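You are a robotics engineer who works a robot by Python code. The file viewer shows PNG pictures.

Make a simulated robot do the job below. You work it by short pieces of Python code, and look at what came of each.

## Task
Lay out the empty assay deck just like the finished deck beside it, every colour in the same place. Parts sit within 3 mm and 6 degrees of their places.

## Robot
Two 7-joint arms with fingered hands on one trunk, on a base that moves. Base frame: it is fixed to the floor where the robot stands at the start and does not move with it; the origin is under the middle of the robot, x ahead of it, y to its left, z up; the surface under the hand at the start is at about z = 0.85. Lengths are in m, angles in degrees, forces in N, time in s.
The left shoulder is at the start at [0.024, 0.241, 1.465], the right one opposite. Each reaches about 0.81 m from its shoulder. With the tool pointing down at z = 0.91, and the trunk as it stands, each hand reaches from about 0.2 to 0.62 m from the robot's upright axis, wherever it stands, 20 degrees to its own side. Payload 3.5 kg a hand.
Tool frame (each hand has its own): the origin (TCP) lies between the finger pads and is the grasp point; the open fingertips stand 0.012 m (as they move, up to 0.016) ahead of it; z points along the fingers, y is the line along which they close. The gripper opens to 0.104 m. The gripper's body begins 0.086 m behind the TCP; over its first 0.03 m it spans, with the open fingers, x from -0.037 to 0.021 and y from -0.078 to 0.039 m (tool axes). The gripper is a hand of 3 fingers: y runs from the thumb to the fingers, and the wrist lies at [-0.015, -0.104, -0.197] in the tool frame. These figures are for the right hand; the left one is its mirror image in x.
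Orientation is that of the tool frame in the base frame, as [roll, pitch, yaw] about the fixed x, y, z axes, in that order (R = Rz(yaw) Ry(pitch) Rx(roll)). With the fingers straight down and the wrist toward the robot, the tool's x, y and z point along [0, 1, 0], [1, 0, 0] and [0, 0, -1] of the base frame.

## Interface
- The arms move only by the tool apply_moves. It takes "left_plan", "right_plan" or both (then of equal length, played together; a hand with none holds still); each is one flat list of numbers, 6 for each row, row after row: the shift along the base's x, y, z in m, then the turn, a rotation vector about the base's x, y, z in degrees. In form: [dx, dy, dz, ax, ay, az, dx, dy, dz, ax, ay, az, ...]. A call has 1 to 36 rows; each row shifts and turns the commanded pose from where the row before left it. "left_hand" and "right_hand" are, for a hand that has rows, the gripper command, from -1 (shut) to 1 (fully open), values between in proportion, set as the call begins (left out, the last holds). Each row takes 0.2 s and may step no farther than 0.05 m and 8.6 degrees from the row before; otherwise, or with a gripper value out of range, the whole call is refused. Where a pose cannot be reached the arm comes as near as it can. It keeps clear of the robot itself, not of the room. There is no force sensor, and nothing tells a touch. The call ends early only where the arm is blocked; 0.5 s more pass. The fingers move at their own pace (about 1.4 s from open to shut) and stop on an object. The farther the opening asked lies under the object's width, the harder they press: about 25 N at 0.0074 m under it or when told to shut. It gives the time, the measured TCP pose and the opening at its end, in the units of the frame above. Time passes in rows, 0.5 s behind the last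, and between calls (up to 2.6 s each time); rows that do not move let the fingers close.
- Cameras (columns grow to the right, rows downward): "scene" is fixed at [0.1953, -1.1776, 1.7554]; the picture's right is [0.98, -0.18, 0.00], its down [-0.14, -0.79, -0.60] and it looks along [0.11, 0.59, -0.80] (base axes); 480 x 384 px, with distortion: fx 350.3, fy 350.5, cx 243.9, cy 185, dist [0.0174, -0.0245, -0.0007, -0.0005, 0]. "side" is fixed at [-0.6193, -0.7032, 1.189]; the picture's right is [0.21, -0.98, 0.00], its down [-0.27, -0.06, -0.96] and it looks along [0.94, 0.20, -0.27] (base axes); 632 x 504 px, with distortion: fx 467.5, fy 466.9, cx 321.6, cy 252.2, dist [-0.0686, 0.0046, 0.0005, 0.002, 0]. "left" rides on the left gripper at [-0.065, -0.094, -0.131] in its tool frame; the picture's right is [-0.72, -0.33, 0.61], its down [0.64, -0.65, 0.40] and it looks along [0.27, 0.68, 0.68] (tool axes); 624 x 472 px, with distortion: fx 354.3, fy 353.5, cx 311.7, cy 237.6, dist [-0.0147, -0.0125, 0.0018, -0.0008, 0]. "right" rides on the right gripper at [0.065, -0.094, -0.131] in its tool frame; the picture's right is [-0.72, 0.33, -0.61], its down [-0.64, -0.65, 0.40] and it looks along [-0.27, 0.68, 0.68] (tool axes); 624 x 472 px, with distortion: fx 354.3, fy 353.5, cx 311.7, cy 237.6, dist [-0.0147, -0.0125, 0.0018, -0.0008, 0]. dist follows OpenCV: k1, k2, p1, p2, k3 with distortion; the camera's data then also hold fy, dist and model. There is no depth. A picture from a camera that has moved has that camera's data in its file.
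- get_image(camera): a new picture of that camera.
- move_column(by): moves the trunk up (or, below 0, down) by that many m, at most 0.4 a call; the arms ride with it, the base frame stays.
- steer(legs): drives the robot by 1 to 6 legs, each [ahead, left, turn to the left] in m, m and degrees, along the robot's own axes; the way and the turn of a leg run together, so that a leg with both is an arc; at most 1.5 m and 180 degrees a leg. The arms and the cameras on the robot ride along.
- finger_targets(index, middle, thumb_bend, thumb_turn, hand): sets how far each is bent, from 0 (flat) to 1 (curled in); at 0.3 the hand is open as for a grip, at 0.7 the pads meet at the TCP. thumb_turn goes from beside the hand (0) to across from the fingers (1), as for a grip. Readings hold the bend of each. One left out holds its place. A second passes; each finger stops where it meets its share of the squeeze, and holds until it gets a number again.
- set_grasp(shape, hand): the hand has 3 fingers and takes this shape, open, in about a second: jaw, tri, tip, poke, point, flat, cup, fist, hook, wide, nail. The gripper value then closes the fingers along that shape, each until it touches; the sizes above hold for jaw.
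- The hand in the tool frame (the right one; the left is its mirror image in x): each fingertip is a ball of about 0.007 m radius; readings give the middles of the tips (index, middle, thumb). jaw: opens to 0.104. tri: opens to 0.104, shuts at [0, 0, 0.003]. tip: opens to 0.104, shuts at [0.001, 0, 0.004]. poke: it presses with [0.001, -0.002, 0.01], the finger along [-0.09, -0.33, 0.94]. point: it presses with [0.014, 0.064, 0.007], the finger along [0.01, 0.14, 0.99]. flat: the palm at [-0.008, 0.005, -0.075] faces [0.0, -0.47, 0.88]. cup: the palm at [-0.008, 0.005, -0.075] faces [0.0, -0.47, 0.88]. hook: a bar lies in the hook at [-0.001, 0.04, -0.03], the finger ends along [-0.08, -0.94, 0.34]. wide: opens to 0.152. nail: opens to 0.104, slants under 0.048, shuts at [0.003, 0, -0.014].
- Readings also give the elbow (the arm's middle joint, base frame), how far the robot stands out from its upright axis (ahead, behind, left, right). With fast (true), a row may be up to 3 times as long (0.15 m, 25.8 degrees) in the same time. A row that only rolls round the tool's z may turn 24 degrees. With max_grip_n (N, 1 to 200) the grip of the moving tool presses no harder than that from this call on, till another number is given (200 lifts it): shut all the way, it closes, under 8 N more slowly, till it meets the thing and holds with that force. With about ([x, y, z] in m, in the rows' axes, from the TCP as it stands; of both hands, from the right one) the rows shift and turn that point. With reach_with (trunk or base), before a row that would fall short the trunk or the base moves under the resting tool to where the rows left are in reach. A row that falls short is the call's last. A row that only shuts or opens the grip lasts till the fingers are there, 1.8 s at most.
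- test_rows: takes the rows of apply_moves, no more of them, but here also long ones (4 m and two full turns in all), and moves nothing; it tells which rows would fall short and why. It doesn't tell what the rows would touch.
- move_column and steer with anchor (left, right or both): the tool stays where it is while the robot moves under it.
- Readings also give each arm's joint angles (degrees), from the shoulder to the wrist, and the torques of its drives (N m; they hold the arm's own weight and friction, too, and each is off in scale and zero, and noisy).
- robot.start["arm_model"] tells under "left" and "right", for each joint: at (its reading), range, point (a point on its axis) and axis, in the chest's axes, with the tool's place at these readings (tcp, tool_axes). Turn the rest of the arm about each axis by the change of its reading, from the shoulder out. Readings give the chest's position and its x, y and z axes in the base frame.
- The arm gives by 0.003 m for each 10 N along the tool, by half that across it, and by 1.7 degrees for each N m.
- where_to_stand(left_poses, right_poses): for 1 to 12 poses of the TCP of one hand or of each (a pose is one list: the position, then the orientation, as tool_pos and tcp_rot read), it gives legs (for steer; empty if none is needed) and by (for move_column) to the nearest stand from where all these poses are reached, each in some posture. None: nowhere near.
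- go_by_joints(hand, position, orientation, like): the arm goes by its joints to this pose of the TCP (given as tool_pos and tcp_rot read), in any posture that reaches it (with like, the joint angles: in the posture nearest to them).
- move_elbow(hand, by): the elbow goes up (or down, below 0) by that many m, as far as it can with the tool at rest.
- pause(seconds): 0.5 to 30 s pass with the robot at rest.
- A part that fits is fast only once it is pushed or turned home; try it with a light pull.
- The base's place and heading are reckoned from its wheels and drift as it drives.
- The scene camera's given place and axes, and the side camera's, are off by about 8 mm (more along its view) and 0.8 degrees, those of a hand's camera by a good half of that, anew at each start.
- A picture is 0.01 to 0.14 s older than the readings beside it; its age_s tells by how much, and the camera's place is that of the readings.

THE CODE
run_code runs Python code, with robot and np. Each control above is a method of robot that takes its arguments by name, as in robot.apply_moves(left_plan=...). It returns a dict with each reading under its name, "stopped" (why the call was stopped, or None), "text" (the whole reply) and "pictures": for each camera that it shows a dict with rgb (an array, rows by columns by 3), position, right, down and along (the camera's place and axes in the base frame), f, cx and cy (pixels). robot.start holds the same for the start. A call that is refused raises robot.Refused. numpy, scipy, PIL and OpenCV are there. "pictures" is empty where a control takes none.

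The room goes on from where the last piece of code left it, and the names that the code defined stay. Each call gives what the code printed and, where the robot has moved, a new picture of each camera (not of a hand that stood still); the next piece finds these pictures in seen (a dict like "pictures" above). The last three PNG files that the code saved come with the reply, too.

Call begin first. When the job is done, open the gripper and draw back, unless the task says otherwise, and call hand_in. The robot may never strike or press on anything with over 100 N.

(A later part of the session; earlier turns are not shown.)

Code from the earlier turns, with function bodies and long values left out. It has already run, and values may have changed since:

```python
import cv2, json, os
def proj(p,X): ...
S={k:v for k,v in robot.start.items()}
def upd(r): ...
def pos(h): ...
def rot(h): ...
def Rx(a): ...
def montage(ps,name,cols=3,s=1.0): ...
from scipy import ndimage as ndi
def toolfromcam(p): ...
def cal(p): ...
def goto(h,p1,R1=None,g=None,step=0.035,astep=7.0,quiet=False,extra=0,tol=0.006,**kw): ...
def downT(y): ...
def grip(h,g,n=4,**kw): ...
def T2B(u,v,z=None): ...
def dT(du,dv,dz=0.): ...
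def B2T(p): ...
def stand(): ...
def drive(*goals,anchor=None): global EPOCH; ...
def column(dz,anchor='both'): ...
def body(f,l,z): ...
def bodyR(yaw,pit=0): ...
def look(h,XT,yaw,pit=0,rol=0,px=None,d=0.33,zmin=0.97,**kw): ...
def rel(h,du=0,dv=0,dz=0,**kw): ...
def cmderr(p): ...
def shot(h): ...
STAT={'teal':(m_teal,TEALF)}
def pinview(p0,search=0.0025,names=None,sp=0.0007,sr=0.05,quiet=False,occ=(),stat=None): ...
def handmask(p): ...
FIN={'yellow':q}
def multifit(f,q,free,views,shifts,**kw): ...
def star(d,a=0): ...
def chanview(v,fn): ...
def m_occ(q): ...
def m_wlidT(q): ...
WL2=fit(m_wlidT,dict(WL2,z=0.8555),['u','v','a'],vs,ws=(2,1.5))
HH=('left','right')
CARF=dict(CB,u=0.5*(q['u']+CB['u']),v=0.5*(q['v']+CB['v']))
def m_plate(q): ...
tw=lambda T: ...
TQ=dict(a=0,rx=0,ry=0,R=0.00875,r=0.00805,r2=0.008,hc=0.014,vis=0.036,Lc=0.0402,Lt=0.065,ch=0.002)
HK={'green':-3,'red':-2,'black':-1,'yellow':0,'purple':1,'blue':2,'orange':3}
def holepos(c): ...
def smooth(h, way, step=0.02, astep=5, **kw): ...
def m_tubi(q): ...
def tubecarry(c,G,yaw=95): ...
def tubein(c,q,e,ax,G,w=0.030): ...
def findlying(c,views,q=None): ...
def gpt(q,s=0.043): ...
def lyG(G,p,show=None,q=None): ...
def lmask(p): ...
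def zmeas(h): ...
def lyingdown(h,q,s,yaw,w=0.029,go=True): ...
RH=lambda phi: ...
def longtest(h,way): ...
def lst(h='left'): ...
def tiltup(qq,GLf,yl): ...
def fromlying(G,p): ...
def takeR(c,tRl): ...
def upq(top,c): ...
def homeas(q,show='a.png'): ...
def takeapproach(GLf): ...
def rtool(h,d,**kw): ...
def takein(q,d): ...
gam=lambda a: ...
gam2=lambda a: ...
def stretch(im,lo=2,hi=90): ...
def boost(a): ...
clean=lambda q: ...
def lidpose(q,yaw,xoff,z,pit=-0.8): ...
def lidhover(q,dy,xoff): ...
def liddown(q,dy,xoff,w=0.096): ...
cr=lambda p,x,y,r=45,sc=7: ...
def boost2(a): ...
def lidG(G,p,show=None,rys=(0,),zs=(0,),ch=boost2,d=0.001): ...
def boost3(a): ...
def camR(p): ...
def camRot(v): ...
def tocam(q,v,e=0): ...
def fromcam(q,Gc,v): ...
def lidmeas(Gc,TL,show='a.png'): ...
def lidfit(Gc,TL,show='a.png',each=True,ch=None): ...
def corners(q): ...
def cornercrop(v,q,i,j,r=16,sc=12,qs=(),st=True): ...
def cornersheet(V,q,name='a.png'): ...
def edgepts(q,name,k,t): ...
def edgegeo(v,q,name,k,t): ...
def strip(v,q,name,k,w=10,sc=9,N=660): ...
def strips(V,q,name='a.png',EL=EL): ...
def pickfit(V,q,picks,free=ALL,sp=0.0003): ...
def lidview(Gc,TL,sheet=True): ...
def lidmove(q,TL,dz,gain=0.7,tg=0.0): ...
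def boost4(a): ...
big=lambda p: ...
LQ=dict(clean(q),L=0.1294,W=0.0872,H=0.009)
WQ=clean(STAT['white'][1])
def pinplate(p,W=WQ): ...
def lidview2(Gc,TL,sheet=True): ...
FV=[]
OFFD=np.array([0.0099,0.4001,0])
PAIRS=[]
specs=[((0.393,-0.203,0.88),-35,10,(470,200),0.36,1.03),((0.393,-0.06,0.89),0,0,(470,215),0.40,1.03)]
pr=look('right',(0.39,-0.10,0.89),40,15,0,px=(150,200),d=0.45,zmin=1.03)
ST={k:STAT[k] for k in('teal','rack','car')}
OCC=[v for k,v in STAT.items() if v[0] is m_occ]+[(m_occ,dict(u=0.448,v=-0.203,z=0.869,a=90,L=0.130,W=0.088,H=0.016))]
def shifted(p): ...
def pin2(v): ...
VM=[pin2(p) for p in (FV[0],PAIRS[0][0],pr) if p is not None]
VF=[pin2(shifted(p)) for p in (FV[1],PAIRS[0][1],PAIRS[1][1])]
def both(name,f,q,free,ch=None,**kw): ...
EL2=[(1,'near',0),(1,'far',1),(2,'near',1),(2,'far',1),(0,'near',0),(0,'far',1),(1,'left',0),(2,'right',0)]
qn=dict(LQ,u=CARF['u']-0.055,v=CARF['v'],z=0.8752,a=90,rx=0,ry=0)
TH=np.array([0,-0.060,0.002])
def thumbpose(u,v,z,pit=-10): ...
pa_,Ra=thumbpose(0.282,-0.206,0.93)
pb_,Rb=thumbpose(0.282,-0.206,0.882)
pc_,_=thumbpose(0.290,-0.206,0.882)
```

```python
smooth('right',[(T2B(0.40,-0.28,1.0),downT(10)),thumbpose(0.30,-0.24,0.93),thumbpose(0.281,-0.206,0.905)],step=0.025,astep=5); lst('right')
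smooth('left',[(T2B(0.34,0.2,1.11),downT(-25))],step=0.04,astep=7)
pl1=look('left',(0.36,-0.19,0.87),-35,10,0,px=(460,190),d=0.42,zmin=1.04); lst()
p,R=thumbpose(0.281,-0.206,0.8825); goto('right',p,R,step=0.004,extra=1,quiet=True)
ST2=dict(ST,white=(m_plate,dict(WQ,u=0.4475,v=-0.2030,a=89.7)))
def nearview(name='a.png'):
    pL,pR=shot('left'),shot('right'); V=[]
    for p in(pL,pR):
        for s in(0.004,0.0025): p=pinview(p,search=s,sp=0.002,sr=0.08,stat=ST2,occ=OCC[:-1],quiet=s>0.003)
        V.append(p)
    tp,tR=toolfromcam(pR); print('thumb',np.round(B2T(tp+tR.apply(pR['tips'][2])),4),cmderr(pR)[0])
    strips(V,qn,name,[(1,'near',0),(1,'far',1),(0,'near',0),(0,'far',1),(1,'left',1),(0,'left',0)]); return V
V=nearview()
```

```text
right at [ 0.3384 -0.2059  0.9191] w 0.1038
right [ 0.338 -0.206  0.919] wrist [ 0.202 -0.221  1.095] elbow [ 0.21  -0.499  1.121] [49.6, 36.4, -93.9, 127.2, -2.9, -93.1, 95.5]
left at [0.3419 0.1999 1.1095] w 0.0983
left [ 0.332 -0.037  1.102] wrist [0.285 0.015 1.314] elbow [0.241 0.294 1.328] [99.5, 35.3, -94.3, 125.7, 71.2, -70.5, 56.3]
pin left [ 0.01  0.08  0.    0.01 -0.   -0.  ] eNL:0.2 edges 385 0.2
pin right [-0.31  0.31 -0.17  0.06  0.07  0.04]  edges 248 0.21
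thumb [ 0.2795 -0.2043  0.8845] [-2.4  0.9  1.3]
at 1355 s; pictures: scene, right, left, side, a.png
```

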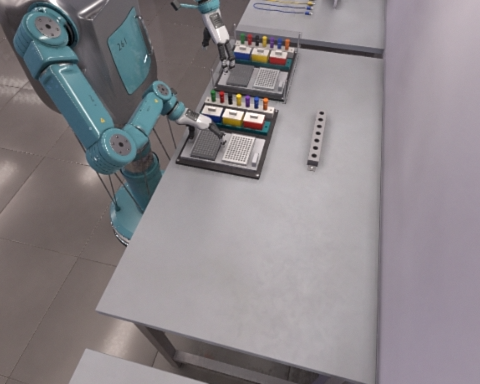

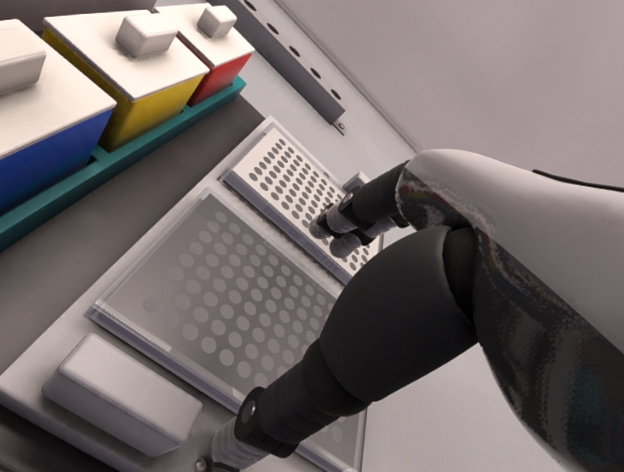

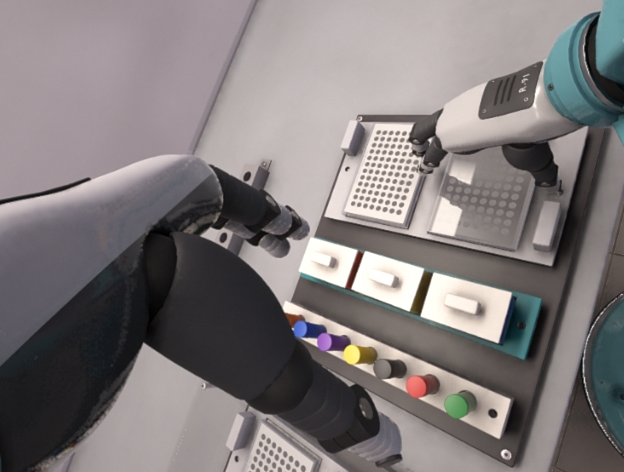

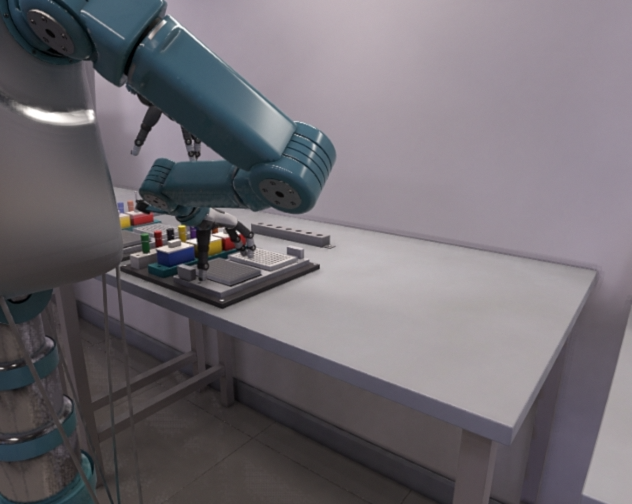

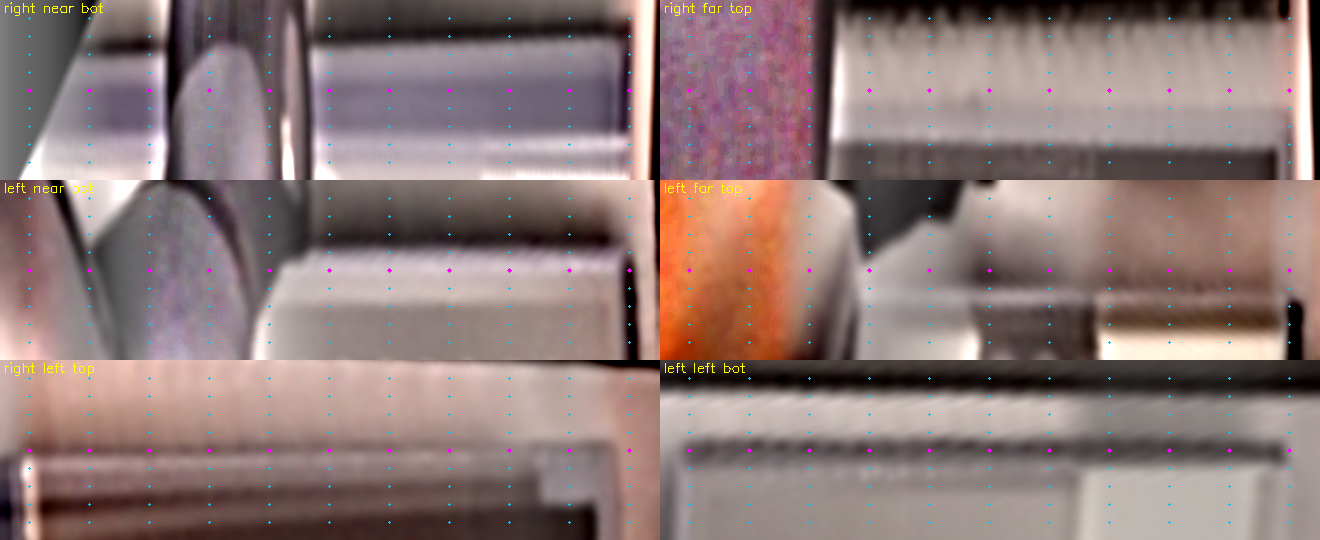

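```python
def nearoff(v):
    t=np.linspace(0.55,0.9,40); uv,n=edgegeo(v,qn,'near',0,t); s=np.arange(-3,5,0.1)
    G_=(uv[None]+s[:,None,None]*n[None]).astype(np.float32); g=cv2.remap(v['rgb'].astype(np.float32).mean(2),G_[...,0],G_[...,1],cv2.INTER_CUBIC).mean(1)
    d=-ndi.gaussian_filter1d(g,4,order=1); return s[d.argmax()]
def leftoff():
    p=shot('left')
    for s in(0.004,0.0025): p=pinview(p,search=s,sp=0.002,sr=0.08,stat=ST2,occ=OCC[:-1],quiet=True)
    return nearoff(p)
o0=nearoff(V[0]); print('start',round(o0,2))
rel('right',du=0.003,dz=-0.0022,step=0.002,quiet=True,extra=1); o=leftoff(); print(round(o,2),np.round(B2T(pos('right')+rot('right').apply(TH)),4))
for i in range(9):
    if o<0.55: break
    rel('right',du=0.001 if o>1.2 else 0.0006,step=0.002,quiet=True,extra=1); o=leftoff(); print(round(o,2),np.round(B2T(pos('right')+rot('right').apply(TH)),4))
rel('right',du=-0.003,step=0.002,quiet=True,extra=1)
V=nearview()
```

```text
start 2.3
2.3 [ 0.2834 -0.2067  0.8819]
1.6 [ 0.2843 -0.2056  0.8821]
0.9 [ 0.2835 -0.2074  0.8815]
-0.1 [ 0.2859 -0.2074  0.8821]
pin left [ 0.05  0.07  0.    0.01 -0.01  0.  ] eNL:0.2 edges 380 0.19
pin right [-0.41  0.38 -0.12  0.08  0.09  0.06]  edges 249 0.25
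thumb [ 0.2823 -0.2069  0.8839] [-2.4 -1.3  2.5]
at 1358 s; pictures: scene, side, a.png
```

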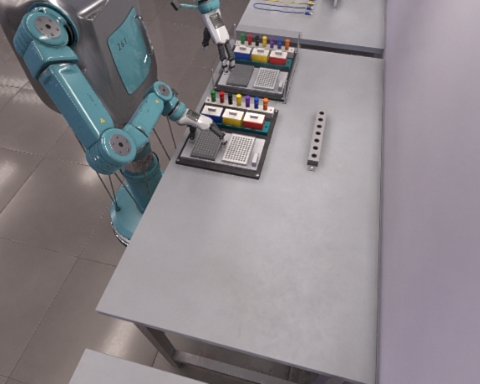

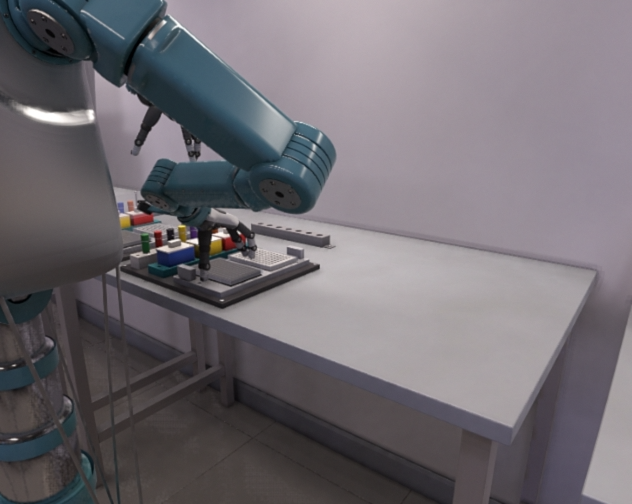

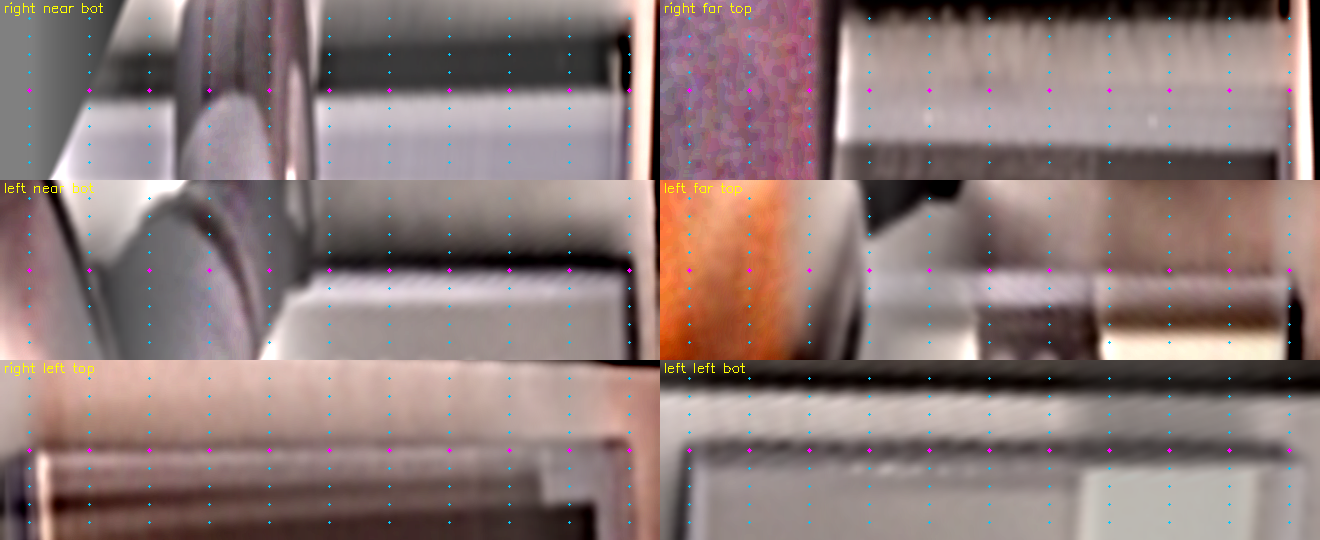

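```python
rel('right',dz=0.022,step=0.006,quiet=True)
smooth('right',[thumbpose(0.30,-0.24,0.93),(T2B(0.40,-0.30,1.0),downT(10)),(T2B(0.40,-0.48,1.05),downT(20))],step=0.025,astep=5); lst('right')
X,y,pit,px,d,zm=specs[0]
b=look('left',X,y,pit,0,px=px,d=d,zmin=zm)
c2=look('left',(0.39,-0.12,0.87),-35,10,0,px=(465,215),d=0.52,zmin=1.06); lst()
VM=[pin2(c2),pin2(b)]
qf=dict(qn,u=CARF['u']+0.055)
ims=[]
for q_,nm in((qn,'near'),(qf,'far')):
    for e,k in(('near',0),('far',1),('left',0),('right',1)):
        ims+=[strip(VM[1],q_,e,k,w=7),strip(VF[1],q_,e,k,w=7)]
montage(ims,'a.png',cols=2)
both('white plate',m_plate,WQ,['u','v','a'],tags=tw)
both('black plate',m_plate,dict(WQ,u=0.3375,v=-0.203),['u','v','a'],ch=boost4,tags=tw)
for c in('blue','yellow','red'): both('lid '+c,m_wlidT,dict(WL2,**dict(FIN['lid_'+c],rx=0,ry=0)),['u','v','z','a'],prior=dict(z=0.001))
```

```text
right at [ 0.3987 -0.4808  1.0516] w 0.1038
right [ 0.399 -0.481  1.052] wrist [ 0.306 -0.531  1.248] elbow [ 0.06  -0.656  1.298] [70.4, 90.5, -78.4, 119.3, 73.6, -43.9, 18.1]
left [0.347 0.037 1.206] wrist [0.299 0.089 1.418] elbow [0.187 0.344 1.37 ] [110.3, 48.4, -86.2, 122.2, 91.8, -75.9, 37.9]
pin left [-0.3  -0.09  0.08 -0.01  0.03  0.  ] eFL:0.1 eNL:0.6 edges 233 0.18
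pin left [-0.17 -0.37  0.06 -0.04  0.03  0.04]  edges 141 0.28
white plate  mine-finished du  -0.2 dv   0.2 dz   0.0 da  -0.5   n 288/430 in 1.00/0.94
black plate  mine-finished du  -1.1 dv   0.4 dz   0.0 da   0.1   n 275/323 in 0.97/0.99
lid blue     mine-finished du  -0.7 dv   1.1 dz   0.4 da   0.8   n 150/210 in 0.99/0.96
lid yellow   mine-finished du   0.1 dv   0.0 dz   0.2 da  -1.4   n 157/224 in 0.97/0.97
lid red      mine-finished du  -0.7 dv   0.5 dz   0.4 da  -0.1   n 154/230 in 1.00/0.99
at 1366 s; pictures: scene, right, left, side, a.png
```

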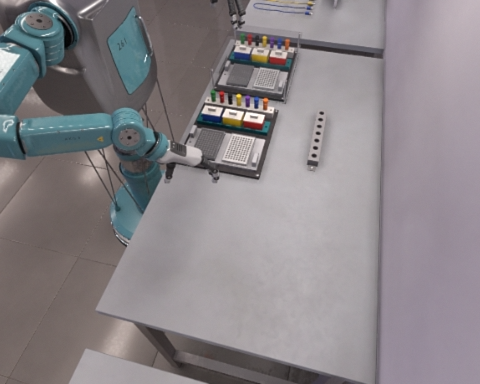

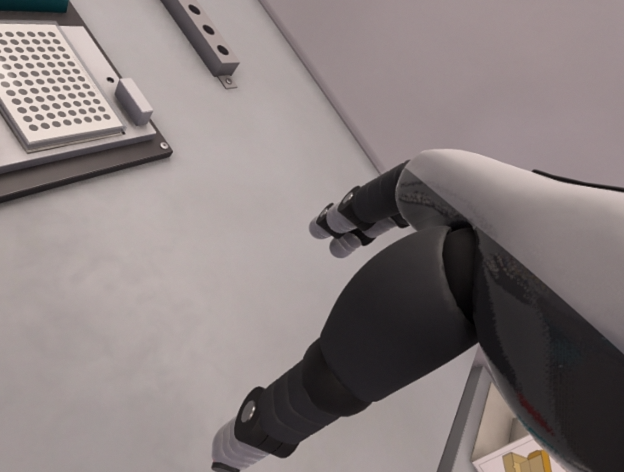

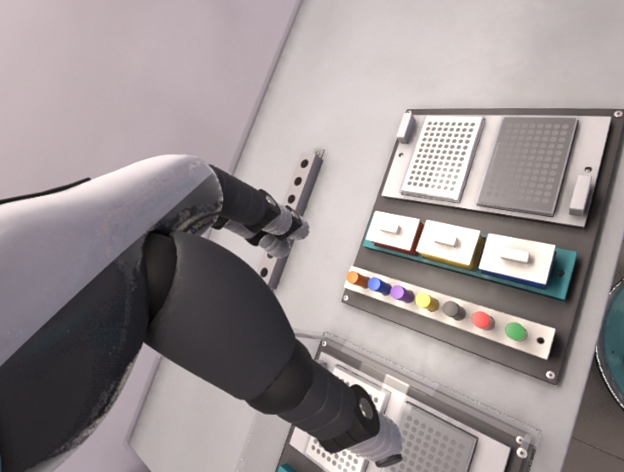

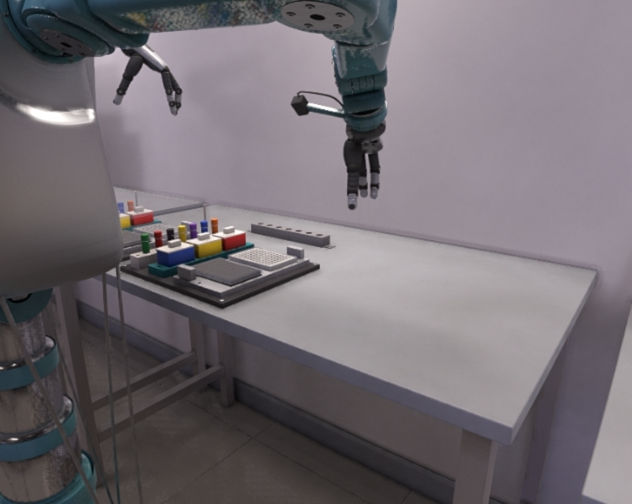

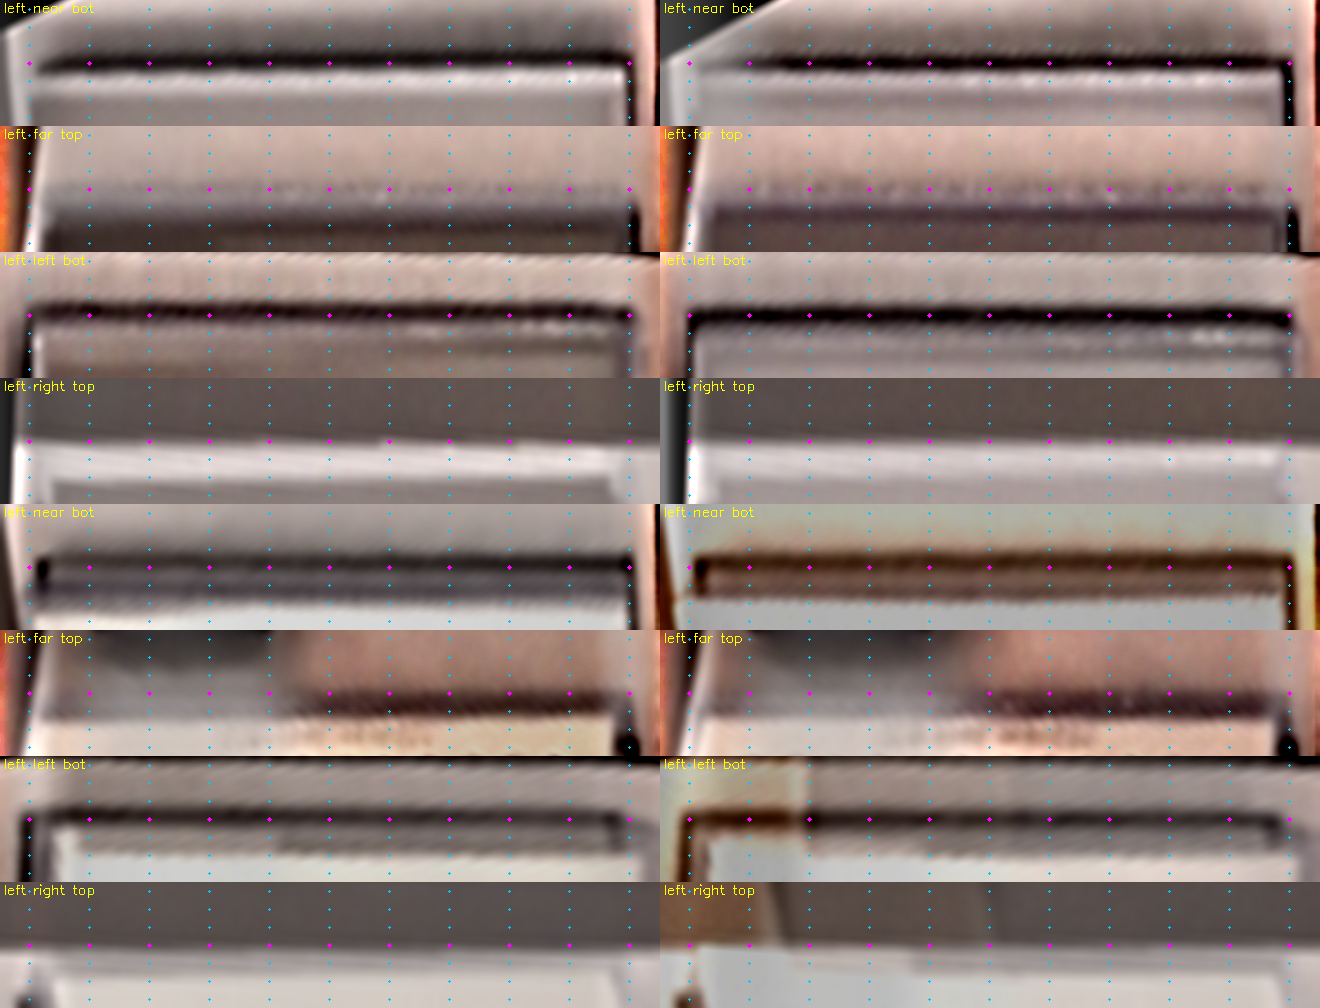

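```python
for h in HH: grip(h,1,2,max_grip_n=200)
smooth('left',[(body(0.38,0.25,1.17),bodyR(-20))],step=0.04,astep=7)
column(-0.06,anchor=None)
s0=stand(); drive((s0[0]-0.15,s0[1],s0[2])); lst(); lst('right'); print(S['left_grip_width'],S['right_grip_width'])
upd(robot.pause(seconds=2))
ps=[robot.get_image(camera=c) for c in('scene','side')]
im=[ (p['pictures'][c] if 'pictures' in p else p)['rgb'] for p,c in zip(ps,('scene','side'))]
montage([cv2.resize(np.ascontiguousarray(im[0][10:200,150:380]),None,fx=4,fy=4,interpolation=cv2.INTER_CUBIC),cv2.resize(np.ascontiguousarray(im[1][150:340,50:340]),None,fx=3.2,fy=3.2,interpolation=cv2.INTER_CUBIC)],'a.png',cols=2)
```

```text
left at [0.3262 0.1535 1.1703] w 0.0983
stand [-0.042 -0.117  3.176 -0.064] 
stand [-0.186 -0.122  3.176 -0.062] 
left [0.176 0.152 1.269] wrist [0.08  0.196 1.466] elbow [-0.078  0.41   1.378] [71.3, 72.6, -52.2, 136.0, 74.7, -79.3, 41.1]
right [ 0.248 -0.481  1.151] wrist [ 0.156 -0.531  1.348] elbow [-0.093 -0.655  1.392] [67.1, 88.0, -76.0, 116.8, 74.2, -45.3, 17.4]
0.0983 0.1038
at 1374 s; pictures: scene, right, left, side, a.png
```

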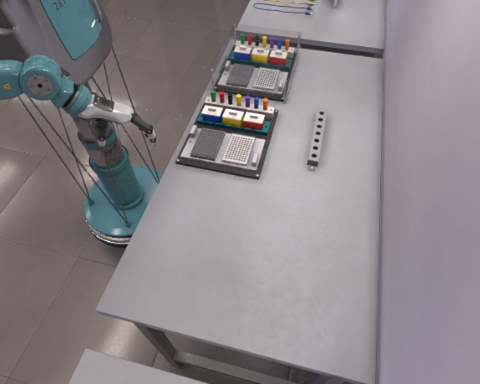

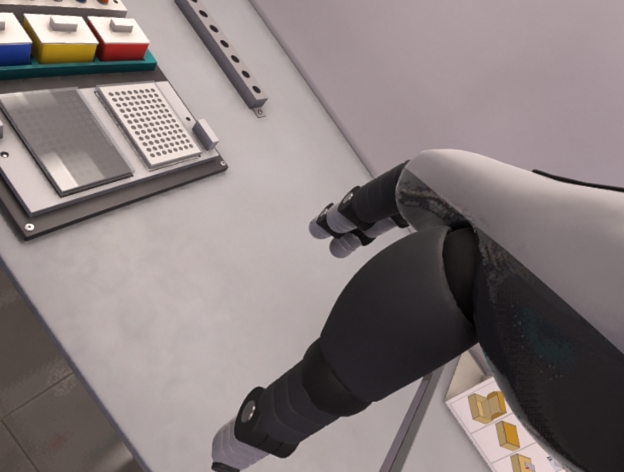

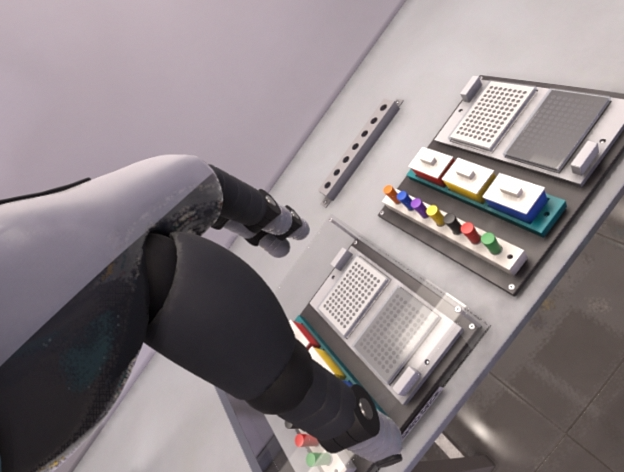

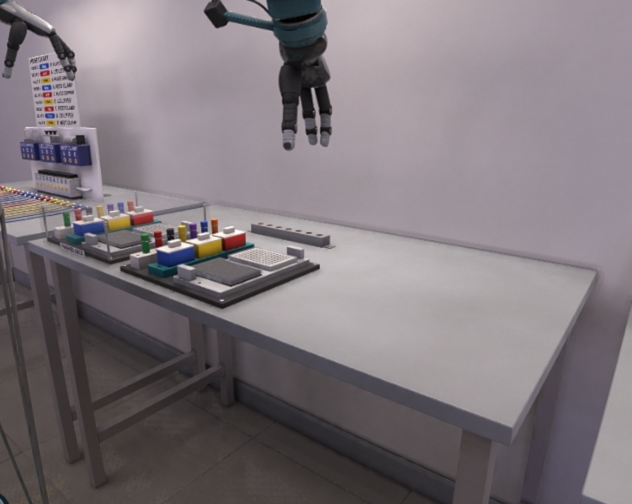

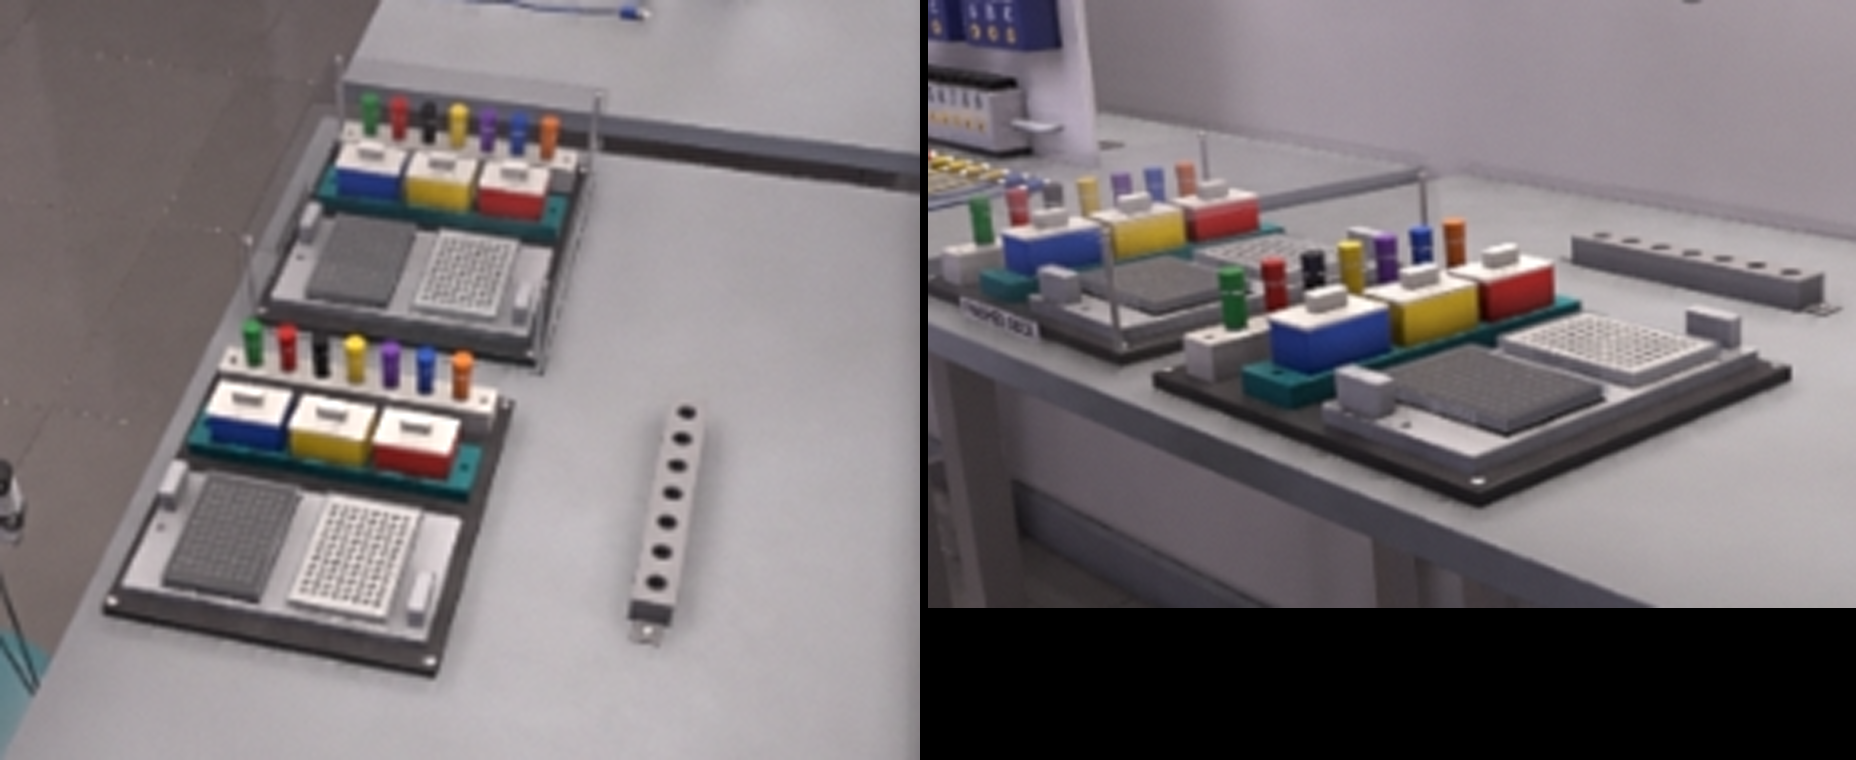

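Request:
hand_in()

```text
Handed in.
```

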